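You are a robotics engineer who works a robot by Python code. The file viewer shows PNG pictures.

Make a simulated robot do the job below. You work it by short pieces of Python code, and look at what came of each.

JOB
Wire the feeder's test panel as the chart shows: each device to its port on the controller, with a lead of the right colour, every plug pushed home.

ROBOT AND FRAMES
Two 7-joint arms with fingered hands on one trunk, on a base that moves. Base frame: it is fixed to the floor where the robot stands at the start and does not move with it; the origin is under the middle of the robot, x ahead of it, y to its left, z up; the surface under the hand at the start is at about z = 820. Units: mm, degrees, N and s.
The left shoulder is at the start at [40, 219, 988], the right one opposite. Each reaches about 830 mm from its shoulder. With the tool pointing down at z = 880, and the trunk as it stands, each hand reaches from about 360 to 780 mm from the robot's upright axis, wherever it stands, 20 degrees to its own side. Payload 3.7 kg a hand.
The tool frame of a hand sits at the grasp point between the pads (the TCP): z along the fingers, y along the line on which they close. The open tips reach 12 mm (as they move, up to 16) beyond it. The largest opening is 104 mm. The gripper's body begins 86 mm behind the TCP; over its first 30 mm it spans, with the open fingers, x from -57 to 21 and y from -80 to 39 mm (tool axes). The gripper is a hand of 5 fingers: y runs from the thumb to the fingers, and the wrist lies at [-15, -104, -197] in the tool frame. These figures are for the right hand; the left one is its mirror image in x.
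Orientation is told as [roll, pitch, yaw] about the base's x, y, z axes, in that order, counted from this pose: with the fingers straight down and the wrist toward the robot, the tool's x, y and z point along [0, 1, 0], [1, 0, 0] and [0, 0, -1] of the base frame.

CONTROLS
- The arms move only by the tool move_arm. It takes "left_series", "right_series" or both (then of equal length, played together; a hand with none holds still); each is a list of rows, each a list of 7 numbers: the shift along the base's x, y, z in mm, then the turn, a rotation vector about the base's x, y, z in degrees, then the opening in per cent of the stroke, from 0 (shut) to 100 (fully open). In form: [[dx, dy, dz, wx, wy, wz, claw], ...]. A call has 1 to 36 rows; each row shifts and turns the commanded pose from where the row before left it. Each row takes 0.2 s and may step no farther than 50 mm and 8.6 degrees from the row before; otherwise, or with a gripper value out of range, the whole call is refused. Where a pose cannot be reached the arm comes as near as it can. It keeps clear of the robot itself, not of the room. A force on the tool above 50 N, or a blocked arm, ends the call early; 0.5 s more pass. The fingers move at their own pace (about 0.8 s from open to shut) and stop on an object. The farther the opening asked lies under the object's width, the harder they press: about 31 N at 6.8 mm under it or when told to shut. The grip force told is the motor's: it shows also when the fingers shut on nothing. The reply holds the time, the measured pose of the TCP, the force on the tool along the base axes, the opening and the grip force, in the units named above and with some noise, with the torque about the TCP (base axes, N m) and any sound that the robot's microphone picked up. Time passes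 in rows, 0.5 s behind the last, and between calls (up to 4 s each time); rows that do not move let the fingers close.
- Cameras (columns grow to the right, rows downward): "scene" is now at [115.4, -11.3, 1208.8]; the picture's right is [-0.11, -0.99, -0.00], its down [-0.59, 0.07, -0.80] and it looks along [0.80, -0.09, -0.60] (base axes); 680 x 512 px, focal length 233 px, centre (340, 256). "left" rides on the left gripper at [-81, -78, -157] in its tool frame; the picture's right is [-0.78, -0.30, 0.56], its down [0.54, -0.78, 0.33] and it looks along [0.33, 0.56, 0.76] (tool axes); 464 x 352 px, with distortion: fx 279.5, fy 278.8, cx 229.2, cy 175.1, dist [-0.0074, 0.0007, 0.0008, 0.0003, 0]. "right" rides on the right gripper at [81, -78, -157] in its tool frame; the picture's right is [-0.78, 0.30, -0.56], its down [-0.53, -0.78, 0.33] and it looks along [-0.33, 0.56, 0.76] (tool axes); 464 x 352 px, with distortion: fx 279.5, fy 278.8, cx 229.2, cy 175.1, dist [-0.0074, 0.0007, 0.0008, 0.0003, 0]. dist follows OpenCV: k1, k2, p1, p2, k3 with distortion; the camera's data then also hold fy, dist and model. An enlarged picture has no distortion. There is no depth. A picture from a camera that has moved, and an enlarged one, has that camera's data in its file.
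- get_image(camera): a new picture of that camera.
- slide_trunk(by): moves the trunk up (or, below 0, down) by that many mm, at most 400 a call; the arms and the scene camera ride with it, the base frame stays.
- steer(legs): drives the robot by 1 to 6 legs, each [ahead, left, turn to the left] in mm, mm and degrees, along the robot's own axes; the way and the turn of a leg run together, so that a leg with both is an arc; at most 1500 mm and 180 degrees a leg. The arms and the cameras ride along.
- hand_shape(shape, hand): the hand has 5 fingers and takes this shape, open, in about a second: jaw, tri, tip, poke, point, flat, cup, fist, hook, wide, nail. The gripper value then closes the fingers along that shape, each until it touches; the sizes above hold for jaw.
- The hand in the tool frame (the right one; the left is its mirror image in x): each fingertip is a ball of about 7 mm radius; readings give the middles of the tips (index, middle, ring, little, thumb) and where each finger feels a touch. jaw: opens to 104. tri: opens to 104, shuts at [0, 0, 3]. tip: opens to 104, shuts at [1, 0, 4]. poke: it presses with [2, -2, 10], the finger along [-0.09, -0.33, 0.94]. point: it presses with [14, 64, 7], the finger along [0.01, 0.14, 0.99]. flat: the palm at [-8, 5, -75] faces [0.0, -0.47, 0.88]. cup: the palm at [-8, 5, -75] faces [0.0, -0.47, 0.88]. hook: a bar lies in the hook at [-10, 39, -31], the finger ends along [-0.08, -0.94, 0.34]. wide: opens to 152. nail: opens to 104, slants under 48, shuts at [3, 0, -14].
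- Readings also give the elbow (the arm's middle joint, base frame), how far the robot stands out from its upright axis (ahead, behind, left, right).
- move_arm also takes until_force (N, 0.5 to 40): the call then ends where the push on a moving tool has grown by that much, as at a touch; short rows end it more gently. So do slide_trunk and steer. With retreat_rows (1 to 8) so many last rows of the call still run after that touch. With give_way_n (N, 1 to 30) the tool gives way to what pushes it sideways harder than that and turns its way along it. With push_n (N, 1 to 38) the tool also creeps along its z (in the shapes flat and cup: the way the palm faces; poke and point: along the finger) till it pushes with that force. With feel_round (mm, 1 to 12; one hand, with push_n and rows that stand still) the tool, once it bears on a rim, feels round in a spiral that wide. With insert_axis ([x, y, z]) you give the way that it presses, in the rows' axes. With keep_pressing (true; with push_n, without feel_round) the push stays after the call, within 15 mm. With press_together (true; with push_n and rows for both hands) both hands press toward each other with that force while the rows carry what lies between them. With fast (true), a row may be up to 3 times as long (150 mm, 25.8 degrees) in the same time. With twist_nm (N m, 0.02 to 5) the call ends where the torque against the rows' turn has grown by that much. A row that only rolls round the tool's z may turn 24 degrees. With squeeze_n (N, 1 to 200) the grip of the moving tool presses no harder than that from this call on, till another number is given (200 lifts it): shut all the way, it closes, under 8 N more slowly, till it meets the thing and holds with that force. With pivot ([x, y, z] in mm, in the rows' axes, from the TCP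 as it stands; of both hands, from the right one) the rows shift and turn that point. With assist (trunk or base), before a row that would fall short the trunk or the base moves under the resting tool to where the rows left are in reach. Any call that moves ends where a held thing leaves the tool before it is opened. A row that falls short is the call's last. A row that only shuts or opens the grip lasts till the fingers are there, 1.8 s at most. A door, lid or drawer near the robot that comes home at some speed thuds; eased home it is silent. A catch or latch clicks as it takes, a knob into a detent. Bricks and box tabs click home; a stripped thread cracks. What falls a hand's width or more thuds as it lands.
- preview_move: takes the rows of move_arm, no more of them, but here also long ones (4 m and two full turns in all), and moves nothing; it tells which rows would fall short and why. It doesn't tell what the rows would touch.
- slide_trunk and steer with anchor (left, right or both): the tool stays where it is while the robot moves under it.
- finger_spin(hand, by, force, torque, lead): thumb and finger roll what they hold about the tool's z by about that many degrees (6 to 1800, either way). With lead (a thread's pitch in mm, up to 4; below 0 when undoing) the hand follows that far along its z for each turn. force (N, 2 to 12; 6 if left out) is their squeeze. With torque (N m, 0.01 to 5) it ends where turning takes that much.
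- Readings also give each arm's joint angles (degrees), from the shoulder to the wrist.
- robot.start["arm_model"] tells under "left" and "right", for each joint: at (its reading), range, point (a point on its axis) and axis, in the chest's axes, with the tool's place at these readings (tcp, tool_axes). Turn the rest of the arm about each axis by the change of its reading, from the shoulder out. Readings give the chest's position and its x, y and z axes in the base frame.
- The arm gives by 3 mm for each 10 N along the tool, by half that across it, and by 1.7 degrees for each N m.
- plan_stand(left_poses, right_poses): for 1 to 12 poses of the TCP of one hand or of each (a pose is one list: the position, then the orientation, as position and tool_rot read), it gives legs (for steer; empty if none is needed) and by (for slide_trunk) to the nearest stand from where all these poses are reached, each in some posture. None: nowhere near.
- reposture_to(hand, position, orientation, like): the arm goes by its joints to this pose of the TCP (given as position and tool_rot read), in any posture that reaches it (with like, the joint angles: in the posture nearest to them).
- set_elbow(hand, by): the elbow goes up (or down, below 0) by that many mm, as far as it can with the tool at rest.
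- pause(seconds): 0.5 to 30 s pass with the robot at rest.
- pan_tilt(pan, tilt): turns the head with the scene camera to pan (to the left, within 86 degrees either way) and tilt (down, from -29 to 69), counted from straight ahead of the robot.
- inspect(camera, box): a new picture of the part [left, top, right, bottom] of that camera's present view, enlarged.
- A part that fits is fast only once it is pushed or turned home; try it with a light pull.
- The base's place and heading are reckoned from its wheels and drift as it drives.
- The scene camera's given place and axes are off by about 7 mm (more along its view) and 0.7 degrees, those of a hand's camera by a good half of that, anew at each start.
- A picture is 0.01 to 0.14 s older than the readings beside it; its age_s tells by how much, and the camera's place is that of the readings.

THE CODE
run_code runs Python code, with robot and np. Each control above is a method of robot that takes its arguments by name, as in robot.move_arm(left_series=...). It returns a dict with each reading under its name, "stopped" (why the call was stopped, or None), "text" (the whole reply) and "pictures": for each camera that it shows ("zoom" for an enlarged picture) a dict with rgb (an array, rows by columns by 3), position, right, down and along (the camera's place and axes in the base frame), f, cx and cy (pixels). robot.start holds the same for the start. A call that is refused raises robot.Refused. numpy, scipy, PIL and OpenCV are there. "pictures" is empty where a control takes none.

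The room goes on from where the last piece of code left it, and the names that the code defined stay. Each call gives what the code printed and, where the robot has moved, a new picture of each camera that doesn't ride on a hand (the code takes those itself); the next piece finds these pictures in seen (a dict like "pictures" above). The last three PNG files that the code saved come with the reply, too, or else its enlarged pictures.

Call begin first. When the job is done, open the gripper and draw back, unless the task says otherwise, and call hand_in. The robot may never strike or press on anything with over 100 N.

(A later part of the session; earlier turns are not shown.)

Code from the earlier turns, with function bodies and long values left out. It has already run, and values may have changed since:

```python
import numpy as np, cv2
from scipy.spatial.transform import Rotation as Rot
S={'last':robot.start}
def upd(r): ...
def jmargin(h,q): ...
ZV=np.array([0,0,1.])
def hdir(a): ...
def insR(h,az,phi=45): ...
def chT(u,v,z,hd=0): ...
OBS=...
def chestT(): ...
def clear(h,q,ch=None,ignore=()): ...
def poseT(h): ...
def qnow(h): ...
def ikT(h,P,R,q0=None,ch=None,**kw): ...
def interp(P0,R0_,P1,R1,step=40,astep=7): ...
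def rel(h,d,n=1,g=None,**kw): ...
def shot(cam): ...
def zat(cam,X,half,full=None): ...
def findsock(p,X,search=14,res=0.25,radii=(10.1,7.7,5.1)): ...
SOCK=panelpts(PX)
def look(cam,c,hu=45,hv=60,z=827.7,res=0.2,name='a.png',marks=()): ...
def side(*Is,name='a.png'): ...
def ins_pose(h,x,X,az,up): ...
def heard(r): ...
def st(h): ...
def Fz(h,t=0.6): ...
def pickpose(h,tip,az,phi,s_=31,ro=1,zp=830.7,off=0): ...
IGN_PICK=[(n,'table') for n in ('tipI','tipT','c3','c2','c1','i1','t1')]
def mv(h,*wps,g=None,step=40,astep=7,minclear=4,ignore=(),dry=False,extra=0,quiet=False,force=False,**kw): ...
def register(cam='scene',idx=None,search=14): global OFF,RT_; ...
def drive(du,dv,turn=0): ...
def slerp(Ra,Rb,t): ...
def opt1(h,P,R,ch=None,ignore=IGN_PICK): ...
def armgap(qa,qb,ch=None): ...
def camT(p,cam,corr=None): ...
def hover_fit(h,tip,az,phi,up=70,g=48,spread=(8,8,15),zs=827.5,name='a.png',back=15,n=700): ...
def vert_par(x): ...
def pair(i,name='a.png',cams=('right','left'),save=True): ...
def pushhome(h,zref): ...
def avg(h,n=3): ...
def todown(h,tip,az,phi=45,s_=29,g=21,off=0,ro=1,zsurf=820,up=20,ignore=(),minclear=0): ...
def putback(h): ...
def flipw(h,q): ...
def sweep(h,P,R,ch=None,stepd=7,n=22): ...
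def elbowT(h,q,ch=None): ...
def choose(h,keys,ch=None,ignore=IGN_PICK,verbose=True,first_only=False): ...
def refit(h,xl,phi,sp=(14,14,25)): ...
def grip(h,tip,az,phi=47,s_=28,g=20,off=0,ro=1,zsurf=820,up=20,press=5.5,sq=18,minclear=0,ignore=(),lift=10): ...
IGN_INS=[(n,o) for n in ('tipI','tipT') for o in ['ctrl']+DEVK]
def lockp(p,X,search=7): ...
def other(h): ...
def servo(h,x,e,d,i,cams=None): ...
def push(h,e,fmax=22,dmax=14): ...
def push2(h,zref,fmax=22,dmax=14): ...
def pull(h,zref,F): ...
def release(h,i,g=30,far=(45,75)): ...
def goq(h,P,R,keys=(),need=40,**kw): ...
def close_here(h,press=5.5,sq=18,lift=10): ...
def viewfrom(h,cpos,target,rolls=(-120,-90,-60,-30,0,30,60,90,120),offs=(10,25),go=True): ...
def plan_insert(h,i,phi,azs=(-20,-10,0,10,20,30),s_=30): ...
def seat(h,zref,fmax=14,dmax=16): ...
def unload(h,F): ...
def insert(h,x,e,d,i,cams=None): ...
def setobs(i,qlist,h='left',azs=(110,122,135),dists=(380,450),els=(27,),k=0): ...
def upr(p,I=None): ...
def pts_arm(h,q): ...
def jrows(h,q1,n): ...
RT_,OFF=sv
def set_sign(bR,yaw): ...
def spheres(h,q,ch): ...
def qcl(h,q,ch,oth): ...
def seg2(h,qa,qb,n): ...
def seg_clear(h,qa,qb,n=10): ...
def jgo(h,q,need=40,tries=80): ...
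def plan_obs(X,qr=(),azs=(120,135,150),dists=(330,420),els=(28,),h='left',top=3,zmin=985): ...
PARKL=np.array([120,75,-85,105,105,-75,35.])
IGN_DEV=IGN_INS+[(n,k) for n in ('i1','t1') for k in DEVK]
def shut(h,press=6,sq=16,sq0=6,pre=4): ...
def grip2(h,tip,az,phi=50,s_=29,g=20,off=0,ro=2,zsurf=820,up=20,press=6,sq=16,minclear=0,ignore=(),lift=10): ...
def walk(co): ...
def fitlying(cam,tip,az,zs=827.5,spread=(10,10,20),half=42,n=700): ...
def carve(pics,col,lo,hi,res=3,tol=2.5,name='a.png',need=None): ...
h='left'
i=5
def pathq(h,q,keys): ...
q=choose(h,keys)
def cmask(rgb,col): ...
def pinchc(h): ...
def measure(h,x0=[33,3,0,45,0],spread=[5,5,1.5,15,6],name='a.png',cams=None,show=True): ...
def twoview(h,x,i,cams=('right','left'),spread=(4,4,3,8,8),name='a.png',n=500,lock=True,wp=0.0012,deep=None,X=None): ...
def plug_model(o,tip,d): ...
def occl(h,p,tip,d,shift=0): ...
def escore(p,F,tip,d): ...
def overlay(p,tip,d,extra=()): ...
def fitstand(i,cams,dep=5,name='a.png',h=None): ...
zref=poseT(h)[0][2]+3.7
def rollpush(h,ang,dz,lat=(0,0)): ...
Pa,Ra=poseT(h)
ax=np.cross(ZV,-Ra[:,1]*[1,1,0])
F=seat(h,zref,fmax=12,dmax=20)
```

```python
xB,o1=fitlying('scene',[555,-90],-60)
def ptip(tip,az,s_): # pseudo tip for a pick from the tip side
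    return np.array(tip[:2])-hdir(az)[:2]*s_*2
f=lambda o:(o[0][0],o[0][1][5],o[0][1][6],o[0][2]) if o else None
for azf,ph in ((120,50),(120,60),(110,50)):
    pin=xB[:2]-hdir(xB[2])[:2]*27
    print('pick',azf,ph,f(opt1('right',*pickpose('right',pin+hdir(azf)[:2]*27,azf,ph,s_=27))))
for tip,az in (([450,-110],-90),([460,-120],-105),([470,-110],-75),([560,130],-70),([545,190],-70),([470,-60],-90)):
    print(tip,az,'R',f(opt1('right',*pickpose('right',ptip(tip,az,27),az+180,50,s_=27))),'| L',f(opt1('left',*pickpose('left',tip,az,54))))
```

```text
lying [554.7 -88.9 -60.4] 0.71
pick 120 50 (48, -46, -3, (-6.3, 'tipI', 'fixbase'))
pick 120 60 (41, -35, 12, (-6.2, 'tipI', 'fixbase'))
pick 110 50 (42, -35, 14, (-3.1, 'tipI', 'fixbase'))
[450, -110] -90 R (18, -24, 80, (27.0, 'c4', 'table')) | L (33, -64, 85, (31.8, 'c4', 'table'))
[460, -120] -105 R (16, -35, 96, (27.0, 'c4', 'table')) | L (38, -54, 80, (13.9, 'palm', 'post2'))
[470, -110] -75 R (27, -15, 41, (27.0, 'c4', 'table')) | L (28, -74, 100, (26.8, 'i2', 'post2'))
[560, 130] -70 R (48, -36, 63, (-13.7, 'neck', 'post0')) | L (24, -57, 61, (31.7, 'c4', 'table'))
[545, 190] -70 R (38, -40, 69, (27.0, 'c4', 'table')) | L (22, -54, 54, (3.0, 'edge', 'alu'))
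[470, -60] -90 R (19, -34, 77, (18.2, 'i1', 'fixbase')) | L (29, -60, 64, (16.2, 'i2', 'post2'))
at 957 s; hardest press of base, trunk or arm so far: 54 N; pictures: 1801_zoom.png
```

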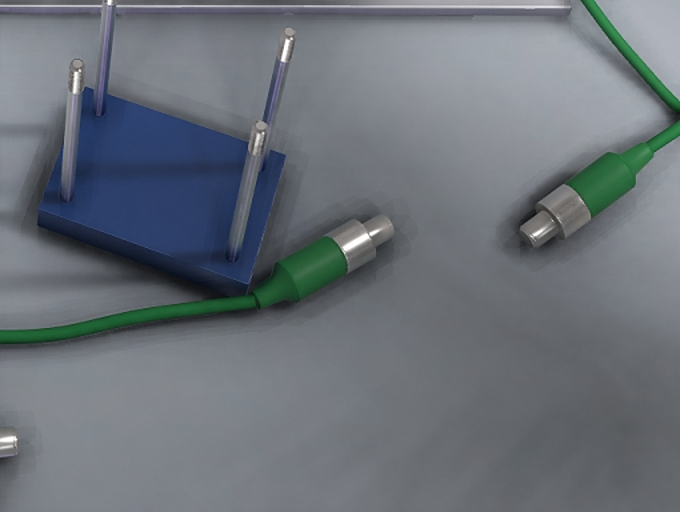

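```python
OBS['fixbase']=(np.array([566,-11,829.]),np.array([24,38,9.]),Rot.from_euler('z',-21,degrees=True).as_matrix())
h='right'; azf=118; ph=52
pin=xB[:2]-hdir(xB[2])[:2]*21; pt=pin+hdir(azf)[:2]*27
P,R=pickpose(h,pt,azf,ph,s_=27); P2,R2=pickpose(h,ptip([462,-110],-82,21),98,ph,s_=21)
keys=[(P+[0,-20,90],R),(P,R),(P+[0,-15,25],R),(P2+[0,0,25],R2),(P2,R2)]
q=choose(h,keys); jgo(h,q)
mv(h,(P+[0,0,65]-hdir(azf)*15-R[:,1]*[1,1,0]*18,R),g=48,extra=2)
xB,o1=fitlying('right',xB[:2],xB[2],spread=(6,6,10)); side(o1)
```

```text
choose 92 [ 15  43 -17 108  81 -68   9] -> [-19  43 -12 122  56 -42  25] jm,j6,cl,dj (18, 42, 97, 16)
choose 89 [ 21  52 -30 108  87 -57  10] -> [-12  56 -26 122  50 -30  41] jm,j6,cl,dj (18, 30, 109, 24)
Traceback (most recent call last):
  File "code193", line 6, in <module>
    q=choose(h,keys); jgo(h,q)
                      ~~~^^^^^
  File "code139", line 28, in jgo
    if e1[0]<28: raise RuntimeError('goal too near: %s'%(clear(h,q),))
                 ^^^^^^^^^^^^^^^^^^^^^^^^^^^^^^^^^^^^^^^^^^^^^^^^^^^^^
RuntimeError: goal too near: (25.6, 'tipI', 'post3')
at 957 s; hardest press of base, trunk or arm so far: 54 N; pictures: none, as the robot has not moved
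```

```python
keys=[(P+[0,-50,130],R)]+keys[1:]
q=choose(h,keys); jgo(h,q)
mv(h,(P+[0,0,65]-hdir(azf)*20-R[:,1]*[1,1,0]*22,R),g=40,extra=2)
xB,o1=fitlying('right',xB[:2],xB[2],spread=(6,6,10)); side(o1)
```

```text
choose 92 [ 17  49 -14 109  88 -70  10] -> [-19  44 -12 122  56 -41  26] jm,j6,cl,dj (18, 41, 99, 16)
choose 89 [ 22  58 -26 109  94 -60  10] -> [-12  57 -27 122  50 -30  41] jm,j6,cl,dj (18, 30, 109, 24)
right T [ 544.3 -122.   963.6] F [0.6 1.1 0.9] w 32.6 gf 0.1 q [ 17  50 -15 110  88 -70  10] clr (64.8, 'tipI', 'post3') []
sim err 0.0 jm 35 dj 3 (34.8, 'tipI', 'post3') [ 11  45 -18 107  83 -63   5]
right T [535.2 -99.4 895.8] F [-0.4  0.1 -0.4] w 40.9 gf 0.1 q [ 11  44 -18 107  82 -64   5] clr (35.2, 'tipI', 'post3') []
lying [556.9 -88.2 -60.7] 0.81
at 959 s; hardest press of base, trunk or arm so far: 54 N; pictures: scene, a.png
```

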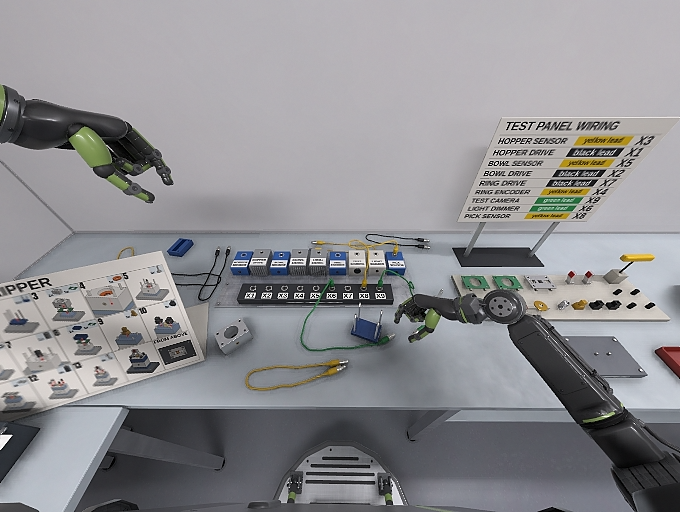

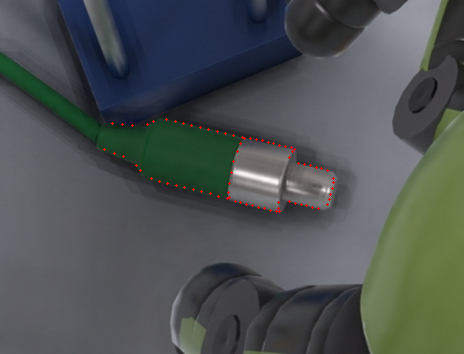

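```python
azf=xB[2]+180; pin=xB[:2]-hdir(xB[2])[:2]*21
w=grip2(h,pin+hdir(azf)[:2]*27,azf,phi=ph,s_=27,g=19,ro=2,press=6,sq=12,minclear=-3,lift=8)
Pa,Ra=poseT(h); P2,R2=pickpose(h,ptip([462,-108],-85,21),95,ph,s_=21,ro=2)
mv(h,(Pa+[-25,-15,6],Ra),(P2+[0,0,16],R2),step=20,astep=4,ignore=IGN_PICK,minclear=-2)
r=rel(h,[0,0,-18],n=8,until_force=2); print(poseT(h)[0]-P2,avg(h,1)); rel(h,[0,0,0],g=24); rel(h,[0,-15,60],n=4)
p,im,us,vs=look('scene',[520,20],hu=130,hv=230,res=0.4,name='a.png')
```

```text
down err [ 0.1  0.1 -0.7] [[-4.6, 16.8, 11.1], None, None, None, None] True F [-0.   0.1  1.3]
  shut w 9.5 9.1 F [-0.1  0.1  6.8] z 831.6 [[0.7, 6.9, 5.4], None, None, None, [-0.6, -9.2, 3.4]]
  lifted w 9.0 gf 5.1 tips [[2.0, 10.8, 4.1], [1.0, -14.2, 2.2]] touch [[1.0, 6.7, 3.7], [0.3, -7.9, 2.5]]
sim err 0.0 jm 19 dj 6 (13.4, 'tipI', 'fixbase') [-19  41 -10 125  51 -46  32]
right T [460.  -89.5 847.6] F [-0.6 -0.2  0.1] w 9.0 gf 5.5 q [-20  41  -9 126  51 -47  32] clr (21.2, 'tipI', 'table') []
[-0.3 -0.1 -1.9] w 9.1 gf 6.0 tips [[2.0, 10.8, 4.1], [1.0, -14.2, 2.2]] touch [[0.5, 7.3, 5.1], [1.4, -8.0, 3.2]]
at 976 s; hardest press of base, trunk or arm so far: 54 N; pictures: scene, a.png
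```

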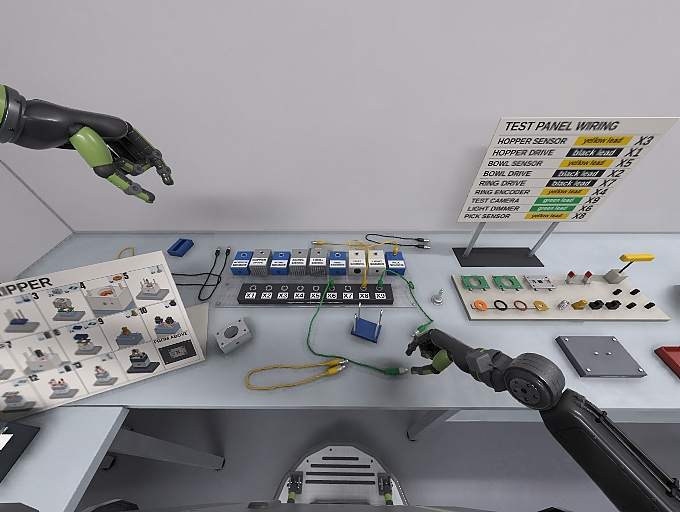

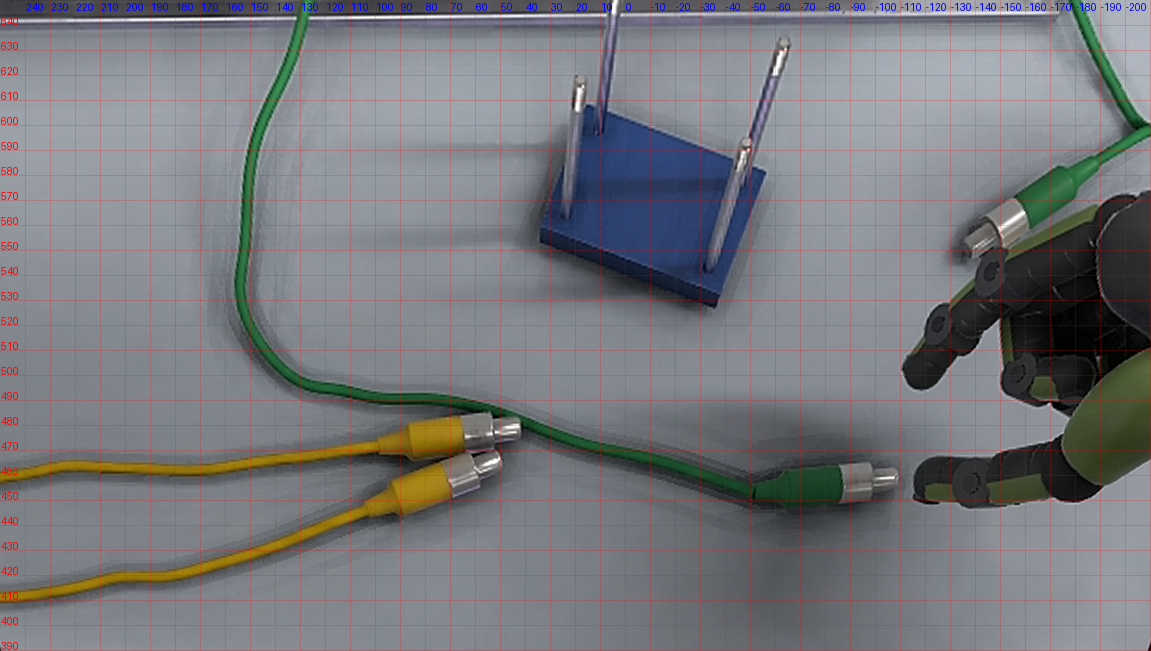

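```python
mv('right',(poseT('right')[0]+[40,-80,120],None),quiet=True)
h='left'; i=16; phi=54; xB=np.array([459,-108,-84.])
def mkkeys(h,xl,phi,i,azI,via=(),up=110,back=45):
    P,R=pickpose(h,xl[:2],xl[2],phi,s_=29); RI=insR(h,azI,phi); PI=SOCK[i]+ZV*18
    n=len(via)+1
    return [(P+[0,0,up],R),(P,R),(P+[0,0,up],R)]+[(np.array(v,float),slerp(R,RI,(k+1)/n)) for k,v in enumerate(via)]+[(PI-hdir(azI)*back+ZV*90,RI),(PI,RI)]
for azI in (-5,-20):
  keys=mkkeys(h,xB,phi,i,azI,via=[(600,40,1080)])
  for cu,cv in ((200,-20),(230,20),(215,0)):
    print(azI,cu,cv); choose(h,keys,chT(cu,cv,1232))
```

```text
-5 200 -20
-5 230 20
-5 215 0
-20 200 -20
-20 230 20
-20 215 0
at 978 s; hardest press of base, trunk or arm so far: 54 N; pictures: scene
```

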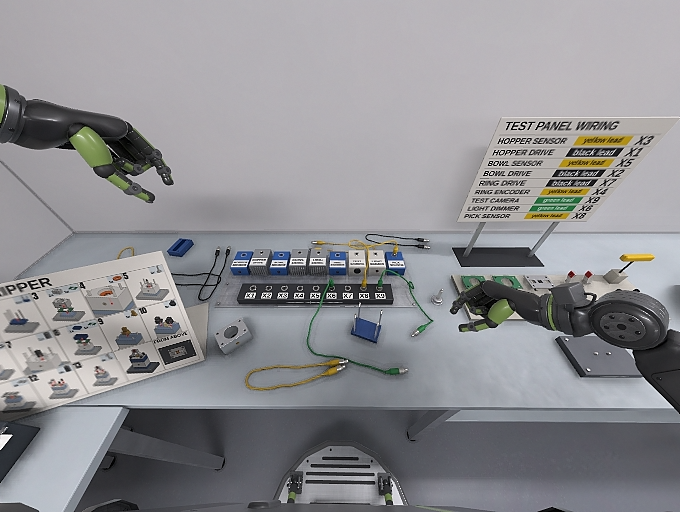

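```python
azI=-5; keys=mkkeys(h,xB,phi,i,azI); RI=keys[-1][1]
k1=keys[:3]+[(np.array([540,0,1040.]),slerp(keys[0][1],RI,0.5)),(np.array([620,50,1060.]),RI)]
q=choose(h,k1); qs=pathq(h,q,k1)
ch=chT(240,10,1232); dd=ch[0]-chestT()[0]
k2=[(k1[-1][0]+dd,RI)]+keys[-2:]
for P_,R_ in k2:
    pass
qq=qs[-1]
for a,b in zip(k2[:-1],k2[1:]):
    for P_,R_ in interp(a[0],a[1],b[0],b[1],30,7): qq,ee=ikT(h,P_,R_,qq,ch,margin=1)
    print(np.round(qq),round(ee,1),jmargin(h,qq),clear(h,qq,ch,ignore=IGN_DEV))
print([armgap(k,qnow('right')) for k in qs])
```

```text
choose 87 [ 54  10 -92 123   8 -89 124] -> [ 108   31 -119  122   17  -34   27] jm,j6,cl,dj (14, 34, 113, 11)
choose 87 [  66    8 -102  123   13  -87  137] -> [ 118   25 -131  122    5  -32   48] jm,j6,cl,dj (14, 32, 115, 10)
[  93.   19. -117.  100.    9.  -29.   28.] 0.0 29.854205531325263 (60.7, 'cam', 'post1')
[  77.   15. -113.   79.   -3.  -18.   28.] 0.0 33.70801248802218 (24.9, 'cam', 'plug5')
[(116, 'i1', 'tipI'), (133, 'cam', 'tipT'), (116, 'i1', 'tipI'), (161, 'i1', 'tipI'), (201, 'i2', 'i1')]
at 978 s; hardest press of base, trunk or arm so far: 54 N; pictures: none, as the robot has not moved
```

```python
mv('right',(poseT('right')[0]+[20,-70,60],None),quiet=True)
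jgo(h,q)
xl,sc,ov=hover_fit(h,xB[:2],xB[2],phi,name=None,g=44)
w=grip2(h,xl[:2],xl[2],phi=phi,s_=31,g=19,ro=2,press=7,sq=18)
x,ov2=measure(h,x0=[33,3,0,phi,0],name=None); side(ov,ov2[0])
```

```text
via [ 71  17 -93 130  48 -82  86] [ 53.5 999. ]
left T [454.7 -77.2 942.7] F [0.1 0.3 0. ] w 31.2 gf 0.1 q [ 55  10 -93 124   8 -89 125] clr (54.8, 'i1', 'post2') []
lying [ 460.9 -103.4  -84.3] 0.67
down err [ 0.7 -0.4 -1. ] [[5.1, 17.0, 11.2], None, None, None, None] True F [ 0.8 -0.2  0.8]
  shut w 10.7 7.5 F [0.6 0.7 8.6] z 831.3 [[1.0, 7.7, 6.4], None, None, None, [0.5, -8.1, 3.6]]
  lifted w 8.7 gf 8.7 tips [[-1.2, 10.9, 3.5], [1.0, -13.5, 2.6]] touch [[-1.5, 7.4, 3.5], [0.2, -7.3, 3.7]]
inhand [31.7  1.7  0.3 55.3 -2. ] 0.49 w 8.7 gf 8.7
at 994 s; hardest press of base, trunk or arm so far: 54 N; pictures: scene, a.png
```

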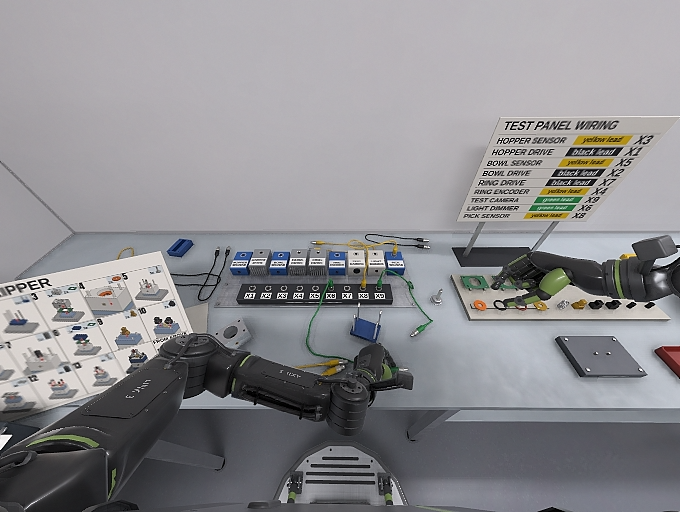

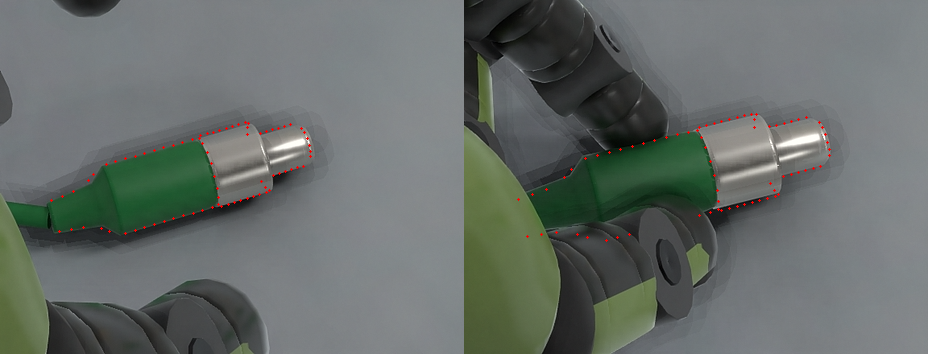

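```python
Pa,Ra=poseT(h)
mv(h,(Pa+[0,10,120],Ra),k1[3],k1[4],step=30,extra=1,ignore=IGN_PICK); print(avg(h,1))
side(zat('scene',[[480,-100,820],[850,250,900],[620,50,1080]],10)['rgb'],upr(shot('right')))
```

```text
sim err 0.0 jm 14 dj 5 (26.0, 'i2', 'post2') [ 109   31 -120  122   16  -34   28]
left T [ 621.7   50.6 1061.8] F [-0.2 -0.1 -0.1] w 7.6 gf 7.8 q [ 109   32 -119  122   19  -34   26] clr (131.6, 'tipI', 'post1') []
w 7.6 gf 8.5 tips [[-1.2, 10.9, 3.5], [1.0, -13.5, 2.6]] touch [[-1.4, 6.6, 3.9], [-0.5, -7.0, 2.8]]
at 1001 s; hardest press of base, trunk or arm so far: 54 N; pictures: scene, a.png
```

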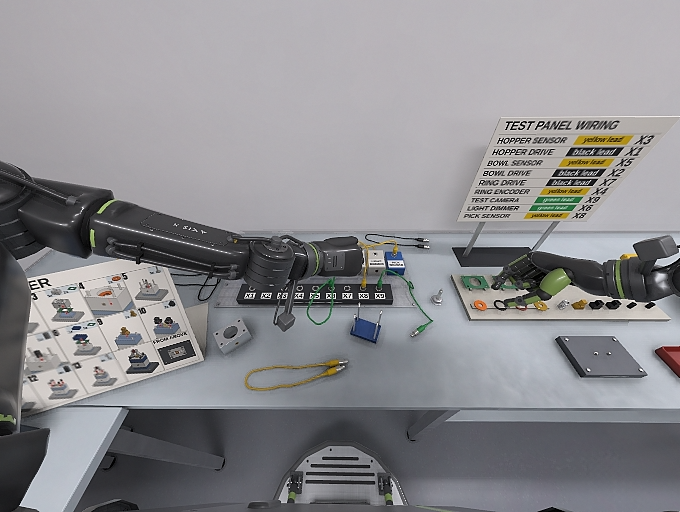

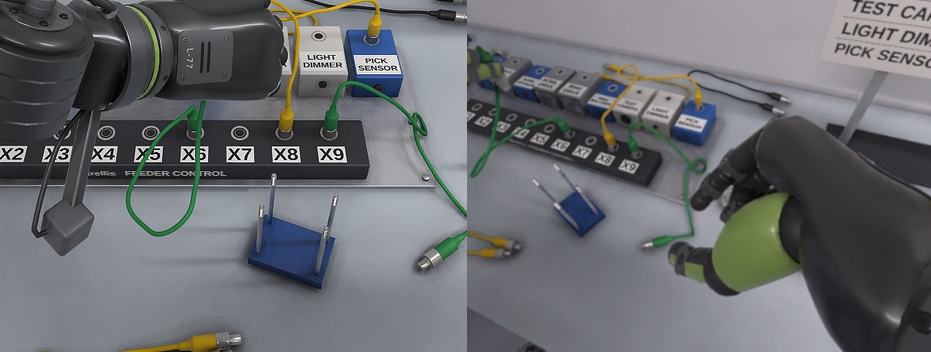

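```python
drive(106,-48); register(); st('left')
qq=qnow('left'); qs=pathq(h,qq,[poseT(h)]+keys[-2:])
ob=plan_obs(SOCK[i],qs,azs=(-105,-120,-135,-150),dists=(340,420),els=(25,33),h='right',top=4)
```

```text
clear [(131.4, 'tipI', 'post1'), (170.3, 'i2', 'chart')]
None [] chest [ 240.6   10.9 1230.5]
register n 6 shift [-0.6  0.4] rot -0.08 res 0.17
left T [ 727.6    2.  1062. ] F [-0.7 -0.3 -0.8] w 7.6 gf 8.5 q [ 109   32 -119  122   19  -34   27] clr (150.6, 'tipI', 'plug7') []
201 (-135, 420, 33, 30, 8) [ 682.8 -214.7  961.9] [ -6  41   5 108  94 -48  10] ((75.7, 'c3', 'spindle'), 119) 999
201 (-135, 420, 33, 30, 8) [ 682.8 -214.7  961.9] [ -6  54  -5 108 106 -34   7] ((75.7, 'c3', 'spindle'), 119) 999
200 (-135, 420, 33, 30, 8) [ 682.8 -214.7  961.9] [ -4  59 -11 108 113 -29   3] ((75.7, 'c3', 'spindle'), 119) 999
200 (-135, 420, 33, 0, 8) [ 700.6 -226.6  968.3] [  6  45   0 101  99 -56 -18] ((80.3, 'tipT', 'spindle'), 118) 999
at 1004 s; hardest press of base, trunk or arm so far: 54 N; pictures: scene, 1870_zoom.png, 1871_zoom.png, 1872_zoom.png
```

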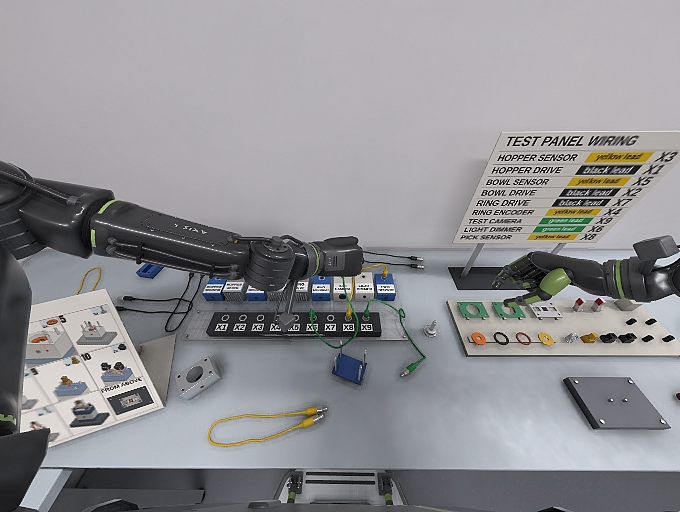

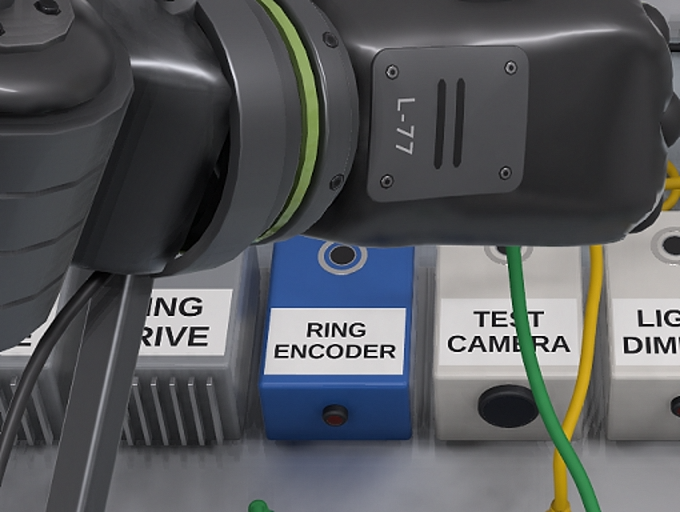

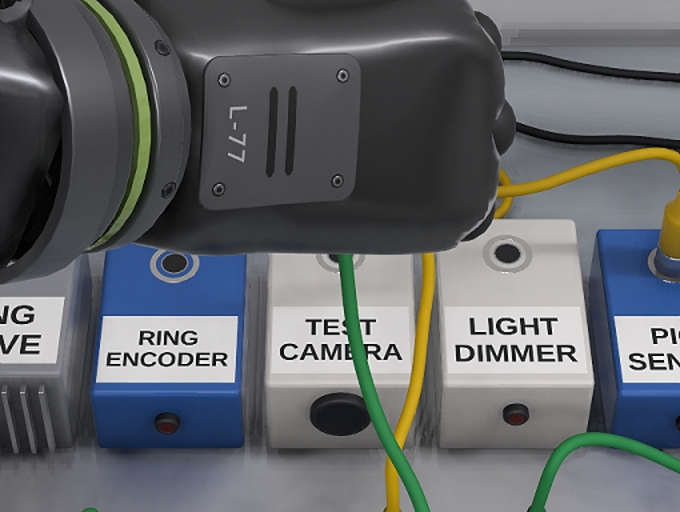

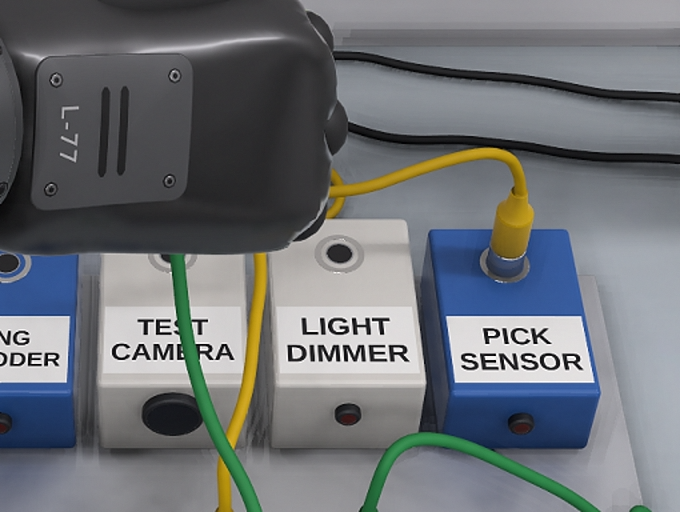

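```python
ob=plan_obs(SOCK[i],qs,azs=(-108,-116,-122),dists=(330,400),els=(22,27),h='right',top=4)
jgo('right',ob[0][8])
side(upr(shot('right')).resize((928,704) if upr(shot('right')).width>400 else (704,928)),zat('scene',[[540,-60,820],[720,120,900]],10)['rgb'])
```

```text
196 (-122, 400, 27, -90, 25) [ 775.9 -218.1 1045.2] [  30   40   -7   89  106  -77 -111] ((81.3, 't2', 'chart'), 105) 57
196 (-122, 400, 22, -90, 8) [ 765.1 -235.4  974.1] [  30   45  -15   87  102  -76 -112] ((82.4, 't1', 'chart'), 107) 999
196 (-122, 400, 27, -90, 25) [ 775.9 -218.1 1045.2] [  31   44  -12   89  110  -72 -112] ((81.3, 't2', 'chart'), 105) 57
196 (-122, 400, 27, -90, 25) [ 775.9 -218.1 1045.2] [  31   44  -12   89  110  -72 -112] ((81.3, 't2', 'chart'), 105) 57
right T [ 774.5 -218.4 1044.9] F [ 1.1 -0.4  0. ] w 22.7 gf 0.0 q [  33   50  -19   90  117  -67 -114] clr (83.3, 't2', 'chart') []
at 1008 s; hardest press of base, trunk or arm so far: 54 N; pictures: scene, a.png
```

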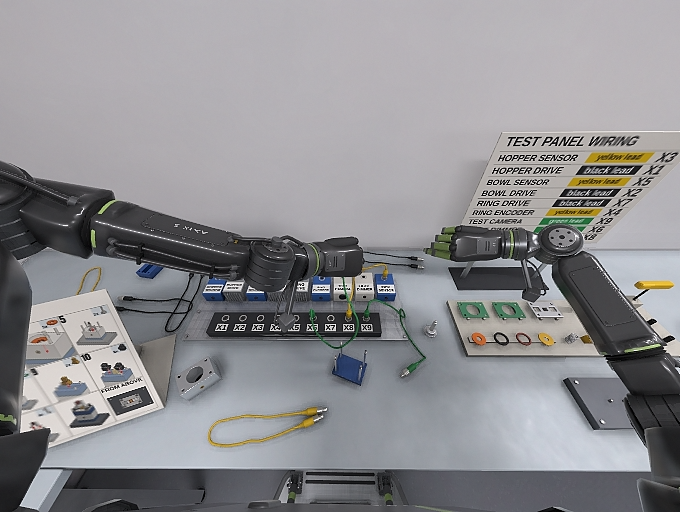

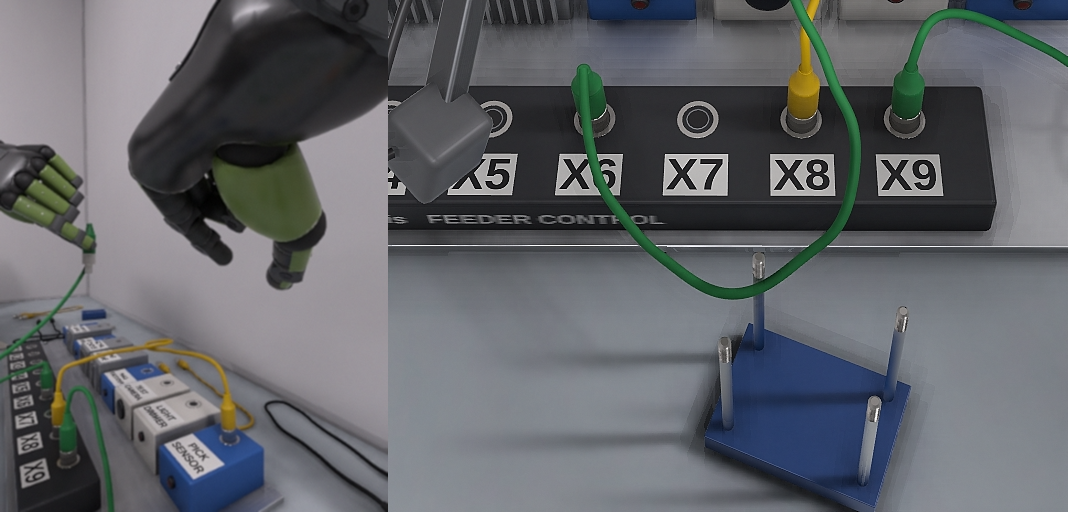

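```python
Pa,Ra=poseT(h); mv(h,(Pa+[0,30,85],Ra),step=20,extra=1,until_force=4)
side(upr(shot('right')),zat('scene',[[540,-60,820],[720,120,900]],10)['rgb'])
```

```text
sim err 0.0 jm 20 dj 5 (166.5, 'tipI', 'plug7') [ 129   35 -126  124   37  -24   21]
left T [ 727.7   33.8 1145.9] F [ 0.   0.8 -0.6] w 7.6 gf 8.1 q [ 129   36 -125  124   38  -24   20] clr (236.5, 'tipI', 'plug7') []
at 1013 s; hardest press of base, trunk or arm so far: 54 N; pictures: scene, a.png
```

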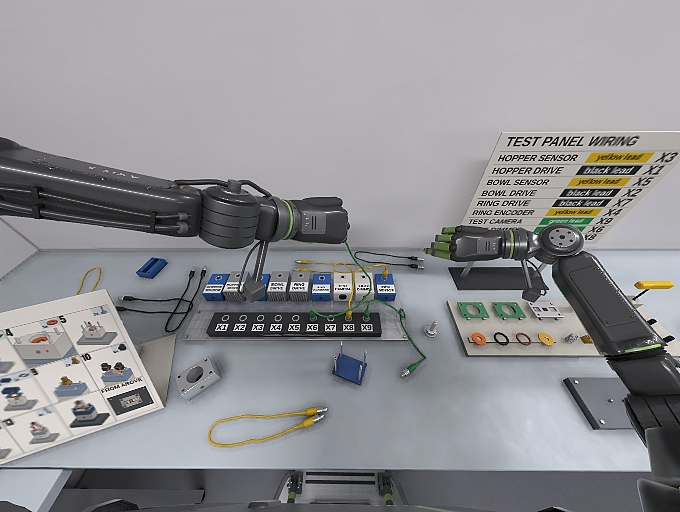

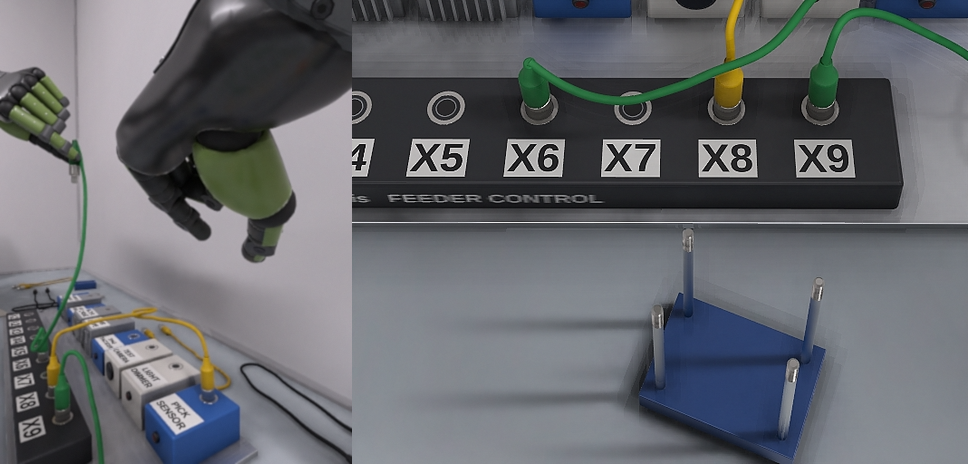

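```python
x,ov=measure(h,x0=list(x),spread=[3,3,1.5,12,6],name='b.png')
azI=-8; Pi,Ri=ins_pose(h,x+[0,2.5,0,0,0],SOCK[i],azI,22)
mv(h,(Pi+[5,0,150],Ri),(Pi+[8,0,60],Ri),step=30,ignore=IGN_INS,quiet=True)
mv(h,(Pi+[8,0,5],Ri),(Pi,Ri),step=12,extra=2,ignore=IGN_INS,until_force=5)
SHIFT={}; x,e,d,o=twoview(h,x,i,cams=(h,other(h)))
```

```text
inhand [31.4  4.3  0.2 57.4 -2.4] 0.51 w 7.6 gf 8.1
sim err 0.0 jm 39 dj 2 (26.6, 'cam', 'plug5') [  75   20 -105   85    0  -18   17]
left T [828.6 -59.1 925.9] F [-0.2  0.8 -0.2] w 6.4 gf 8.3 q [  75   20 -105   85    1  -18   16] clr (28.6, 'cam', 'plug5') []
[('left', 0.39, [-0.3, 0.2, -1.1]), ('right', 0.16, [0.0, 0.0, 0.0])] 
  tip-sock [ 1.7 -0.7 21. ] tilt [3.1 0.9] sc 0.42 x [32.   5.6  0.  54.4 -3.7]
at 1019 s; hardest press of base, trunk or arm so far: 54 N; pictures: scene, b.png, a.png
```

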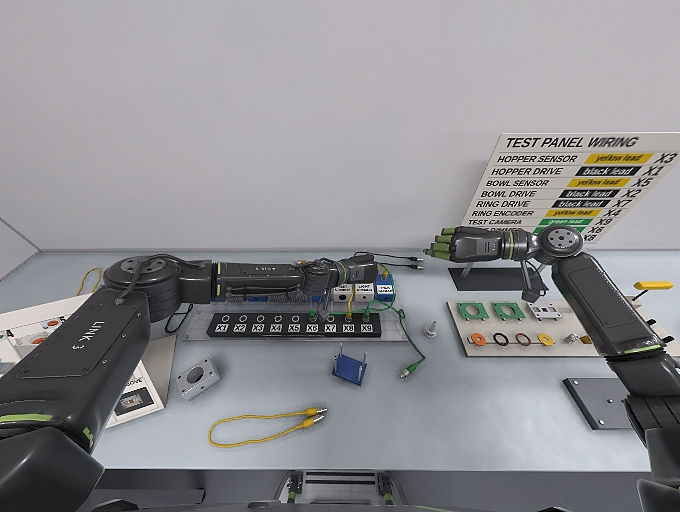

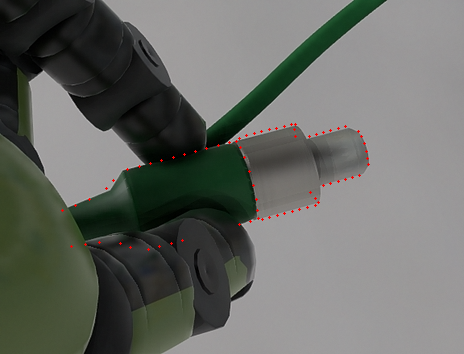

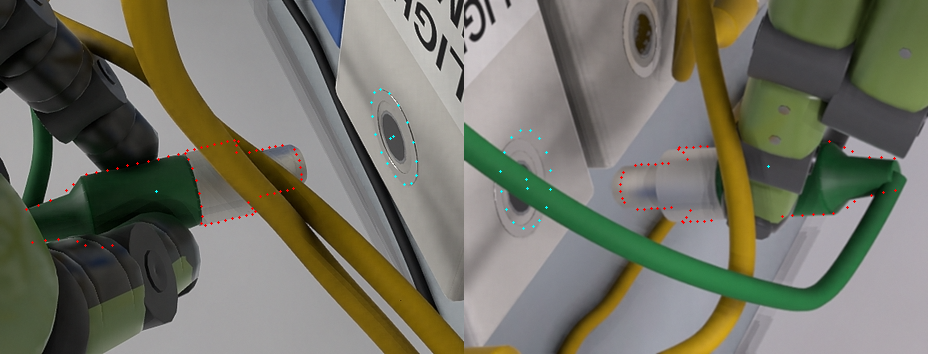

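```python
def nblock(c,i,cands=None):
    for j in (cands or (i-1,i+1,i-2)):
        if j<0 or j>17 or (j>8)!=(i>8) or 'plug%d'%j in OBS: continue
        p=zat(c,SOCK[j],26); Y,pk,_=findsock(p,SOCK[j],search=8)
        if pk>0.27:
            o,_=camT(p,c); v=(Y-o)/np.linalg.norm(Y-o); dl=SOCK[j]-Y; SHIFT[(c,i)]=dl-v*(dl@v); print('  lock',c,'on',j,round(pk,2),SHIFT[(c,i)]); return True
    return False
nblock('right',i)
p=zat('right',SOCK[i],26); print(findsock(p,SOCK[i],search=4)[:2],SOCK[i])
x,e,d,o=twoview(h,x,i,cams=(h,other(h)),spread=(2.5,2.5,2.5,4,4))
```

```text
lock right on 15 0.44 [-1.   1.1  1.1]
(array([833.9, -61.6, 872.2]), 0.1586916595697403) [833.8 -58.5 872.2]
[('left', 0.39, [-0.3, 0.2, -1.1]), ('right', 0.16, [-1.0, 1.1, 1.1])] 
  tip-sock [ 0.5 -0.1 21. ] tilt [2.9 0.6] sc 0.43 x [31.9  4.4 -0.6 54.6 -3.4]
at 1019 s; hardest press of base, trunk or arm so far: 54 N; pictures: a.png
```

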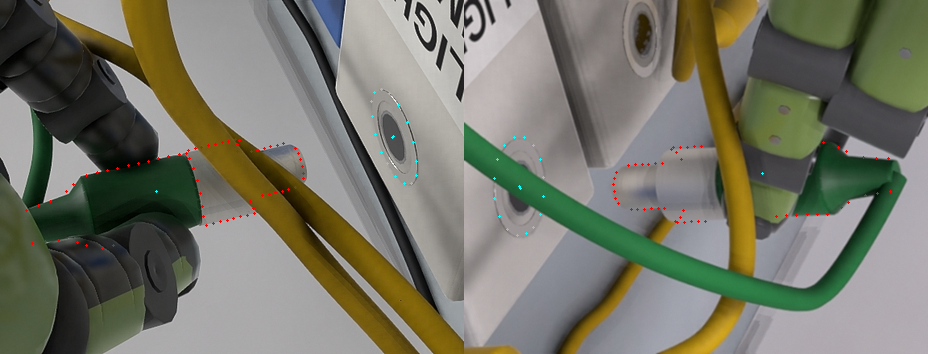

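```python
def push3(h,zref,fmax=19,dmax=19,roll0=2.0):
    P,R=poseT(h); th=-R[:,1]*[1,1,0]; th/=np.linalg.norm(th); fw=R[:,2]*[1,1,0]; fw-=th*(fw@th); fw/=np.linalg.norm(fw)
    F=RT_.T@np.array(S['last'][h+'_wrist_force']); w0=S['last'][h+'_grip_width']; tot=0; snap=False
    for k in range(16):
        dep=zref-poseT(h)[0][2]
        if F[2]>fmax or dep>dmax: break
        cl=clear(h,qnow(h),ignore=IGN_DEV)[0]
        ang=roll0 if k==0 else (0.8 if F[2]<12 else 2.0)
        if cl<6 or tot>13: ang=0
        tot+=ang; lat=th*(0.25 if F[2]<12 else 0.6)*(F@th>-3.5)-fw*(0.25 if F@fw>-1.2 else 0.6)*(F@fw<1.5)
        r=rollpush(h,ang,2.0 if F[2]<12 else 1.2,lat[:2]); F=RT_.T@np.array(r[h+'_wrist_force'])
        snap=any('snap' in s_ for s_ in heard(r))
        print('  push %.1f'%(zref-poseT(h)[0][2]),'F fw %.1f th %.1f z %.1f'%(F@fw,F@th,F[2]),'roll %.0f'%tot,heard(r),'w',r[h+'_grip_width'],r[h+'_gripper_force'], '' if not r['stopped'] else r['stopped'][25:70])
        if snap or r['stopped'] or r[h+'_grip_width']<0.8: break
    return snap
def push(h,e,**kw):
    zref=poseT(h)[0][2]-e[2]
    rel(h,[-e[0]*.8,-e[1]*.8,0],n=1)
    r=rel(h,[0,0,-(e[2]+8)],n=8,until_force=3.5); print('  enter depth %.1f'%(zref-poseT(h)[0][2]),heard(r),'w',r[h+'_grip_width'])
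    if zref-poseT(h)[0][2]<2: return False,zref
    return push3(h,zref,**kw),zref
x,e,d=servo(h,x,e,d,i,(h,other(h)))
```

```text
[('left', 0.24, [-0.3, 0.2, -1.1]), ('right', 0.18, [-1.0, 1.1, 1.1])] 
  tip-sock [-0.8 -1.7  4.3] tilt [-0.1 -0.2] sc 0.33 x [32.   6.   2.  54.5 -3. ]
[('left', 0.21, [-0.3, 0.2, -1.1]), ('right', 0.19, [-1.0, 1.1, 1.1])] 
  tip-sock [0.6 0.2 1.9] tilt [0.1 0.2] sc 0.36 x [32.9  5.7  0.1 54.6 -3.4]
at 1020 s; hardest press of base, trunk or arm so far: 54 N; pictures: scene, a.png
```

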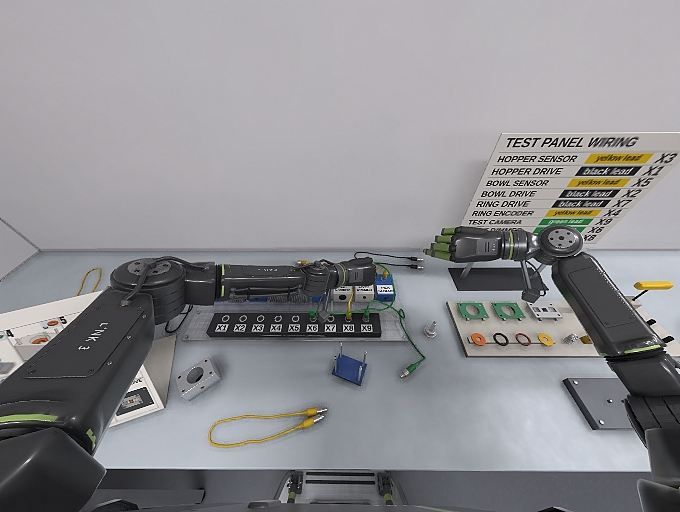

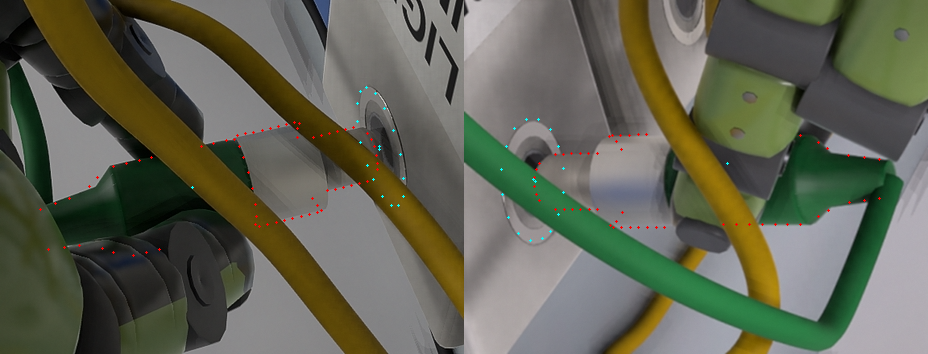

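```python
snap,zref=push(h,e); print(snap,avg(h,1))
ims=pair(i,cams=(h,other(h)))
```

```text
enter depth 4.5 [] w 5.4
  push 4.4 F fw -0.8 th -0.2 z 2.6 roll 2 [] w 5.5 8.3 
  push 4.5 F fw -0.2 th -1.4 z 2.9 roll 3 [] w 5.1 18.2 
  push 5.0 F fw -0.5 th -1.2 z 5.6 roll 4 [] w 5.0 18.2 
  push 6.6 F fw -0.4 th -1.6 z 5.2 roll 4 [] w 5.0 18.0 
  push 7.4 F fw 0.0 th -1.2 z 9.1 roll 5 [] w 5.0 18.0 
  push 9.2 F fw -0.5 th -2.5 z 9.9 roll 6 [] w 5.1 17.9 
  push 10.5 F fw 0.0 th -2.2 z 11.9 roll 7 [] w 5.1 17.8 
  push 10.9 F fw 0.1 th -2.4 z 12.2 roll 8 [] w 5.4 17.4 
  push 12.9 F fw -2.2 th -2.6 z 13.0 roll 10 [] w 5.4 17.8 
  push 19.6 F fw -3.0 th 2.8 z 1.6 roll 12 [] w 0.0 2.7 
False w 0.0 gf 5.3 tips [[-3.9, -4.3, 1.5], [7.2, -3.1, 0.6]] touch None
at 1034 s; hardest press of base, trunk or arm so far: 54 N; pictures: scene, a.png
```

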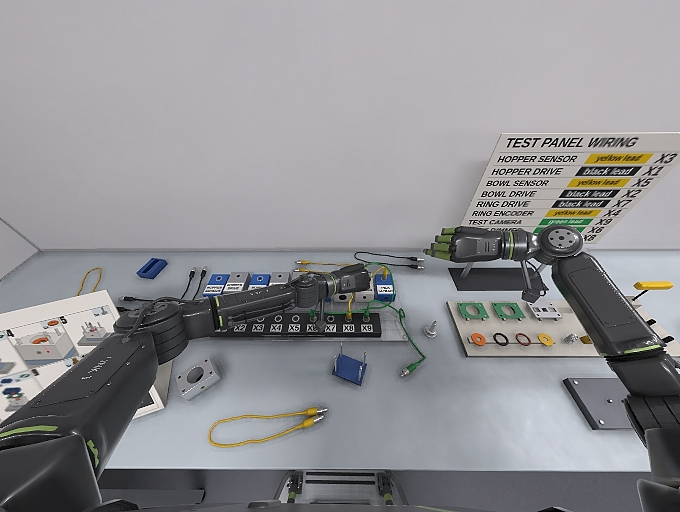

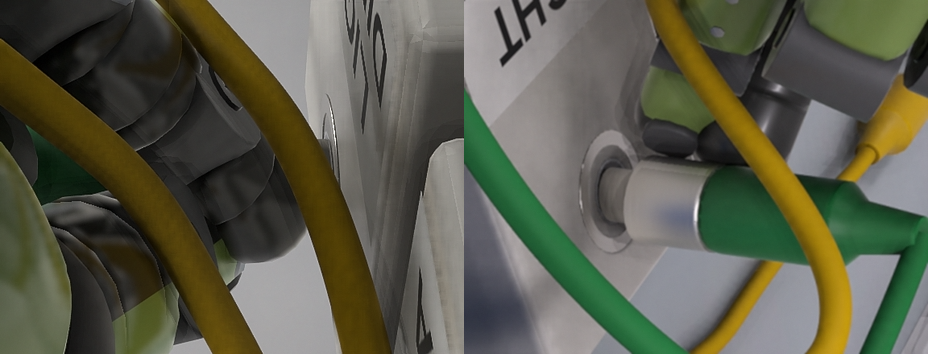

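```python
st(h); print(S['last']['left_elbow'] if 'left_elbow' in S['last'] else [k for k in S['last'] if 'elbow' in k])
rel(h,[-5,0,3],n=2); st(h)
for ph in (20,30,38):
    print('phi',ph); plan_insert(h,i,ph,azs=(-40,-20,-5,10),s_=42)
```

```text
left T [823.9 -50.9 885.3] F [-1.2  1.8  0.5] w 0.0 gf 5.3 q [ 58  22 -88  78  -7  -4  15] clr (0.0, 'tipT', 'dev7') []
[569.5, 272.3, 1071.9]
left T [819.9 -52.  887.9] F [-0.1 -0.   0.9] w 0.0 gf 7.6 q [ 58  23 -88  79  -7  -5  15] clr (3.1, 'tipT', 'dev7') []
phi 20
az -20 25 [  80    2 -103   42  -49   49   84] (28.1, 'i1', 'plug17')
az -5 28 [  87    5 -116   56  -49   30  107] (22.3, 'i1', 'plug17')
az 10 30 [ 63   7 -70  64  63 -50 -37] (19.7, 'i1', 'plug17')
phi 30
az -40 24 [ 74   1 -89  33 -53  62  56] (36.6, 'tipI', 'plug17')
az -20 31 [  85    8 -114   57  -38   30   78] (29.9, 'i1', 'plug17')
az -5 33 [ 61  10 -69  67  69 -46 -59] (23.0, 'i1', 'plug17')
az 10 34 [ 75  11 -95  72  57 -34 -15] (19.0, 'i1', 'plug17')
phi 38
az -40 30 [ 76   7 -99  45 -39  50  48] (36.4, 'tipI', 'plug17')
az -20 34 [ 58  11 -65  65  82 -46 -88] (31.3, 'i1', 'plug17')
az -5 36 [ 59  13 -72  73  59 -39 -54] (23.7, 'i1', 'plug17')
az 10 35 [ 71  12 -93  77  38 -36  -6] (18.7, 'i1', 'plug17')
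at 1035 s; hardest press of base, trunk or arm so far: 54 N; pictures: scene
```

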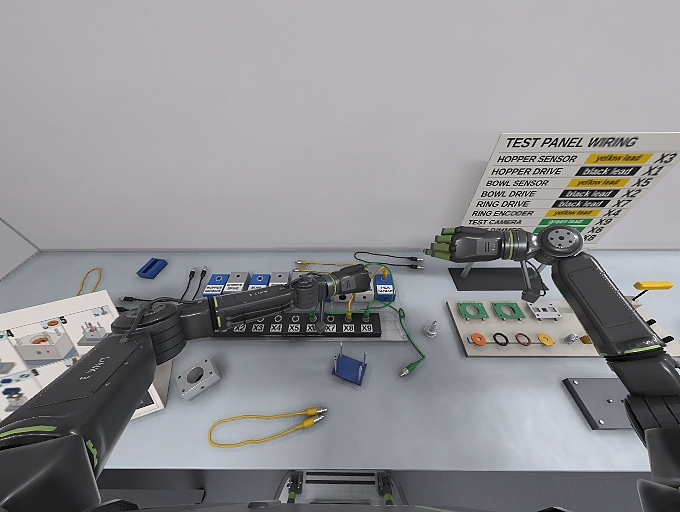

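```python
rel(h,[-4,0,22],n=3,until_force=4)
Rn=insR(h,-3,32); Pa,Ra=poseT(h)
mv(h,(np.array([812,-58,935.]),Rn),step=10,astep=4,extra=2,ignore=IGN_DEV,g=26,squeeze_n=18,force=True)
y,(t,d)=fitstand(i,('left','right'),h=h,dep=5.5)
```

```text
sim err 0.0 jm 7 dj 8 (22.4, 'cam', 'plug5') [ 105    2 -140   79   41    0   35]
left T [812.5 -57.9 933.7] F [-0.  -0.6 -0.3] w 26.3 gf 0.0 q [ 105    2 -140   79   40    0   35] clr (38.9, 'tipI', 'plug17') []
standing [ 0.5 -0.9  3.5 -5.4  4.9] 0.58
at 1038 s; hardest press of base, trunk or arm so far: 54 N; pictures: scene, a.png
```

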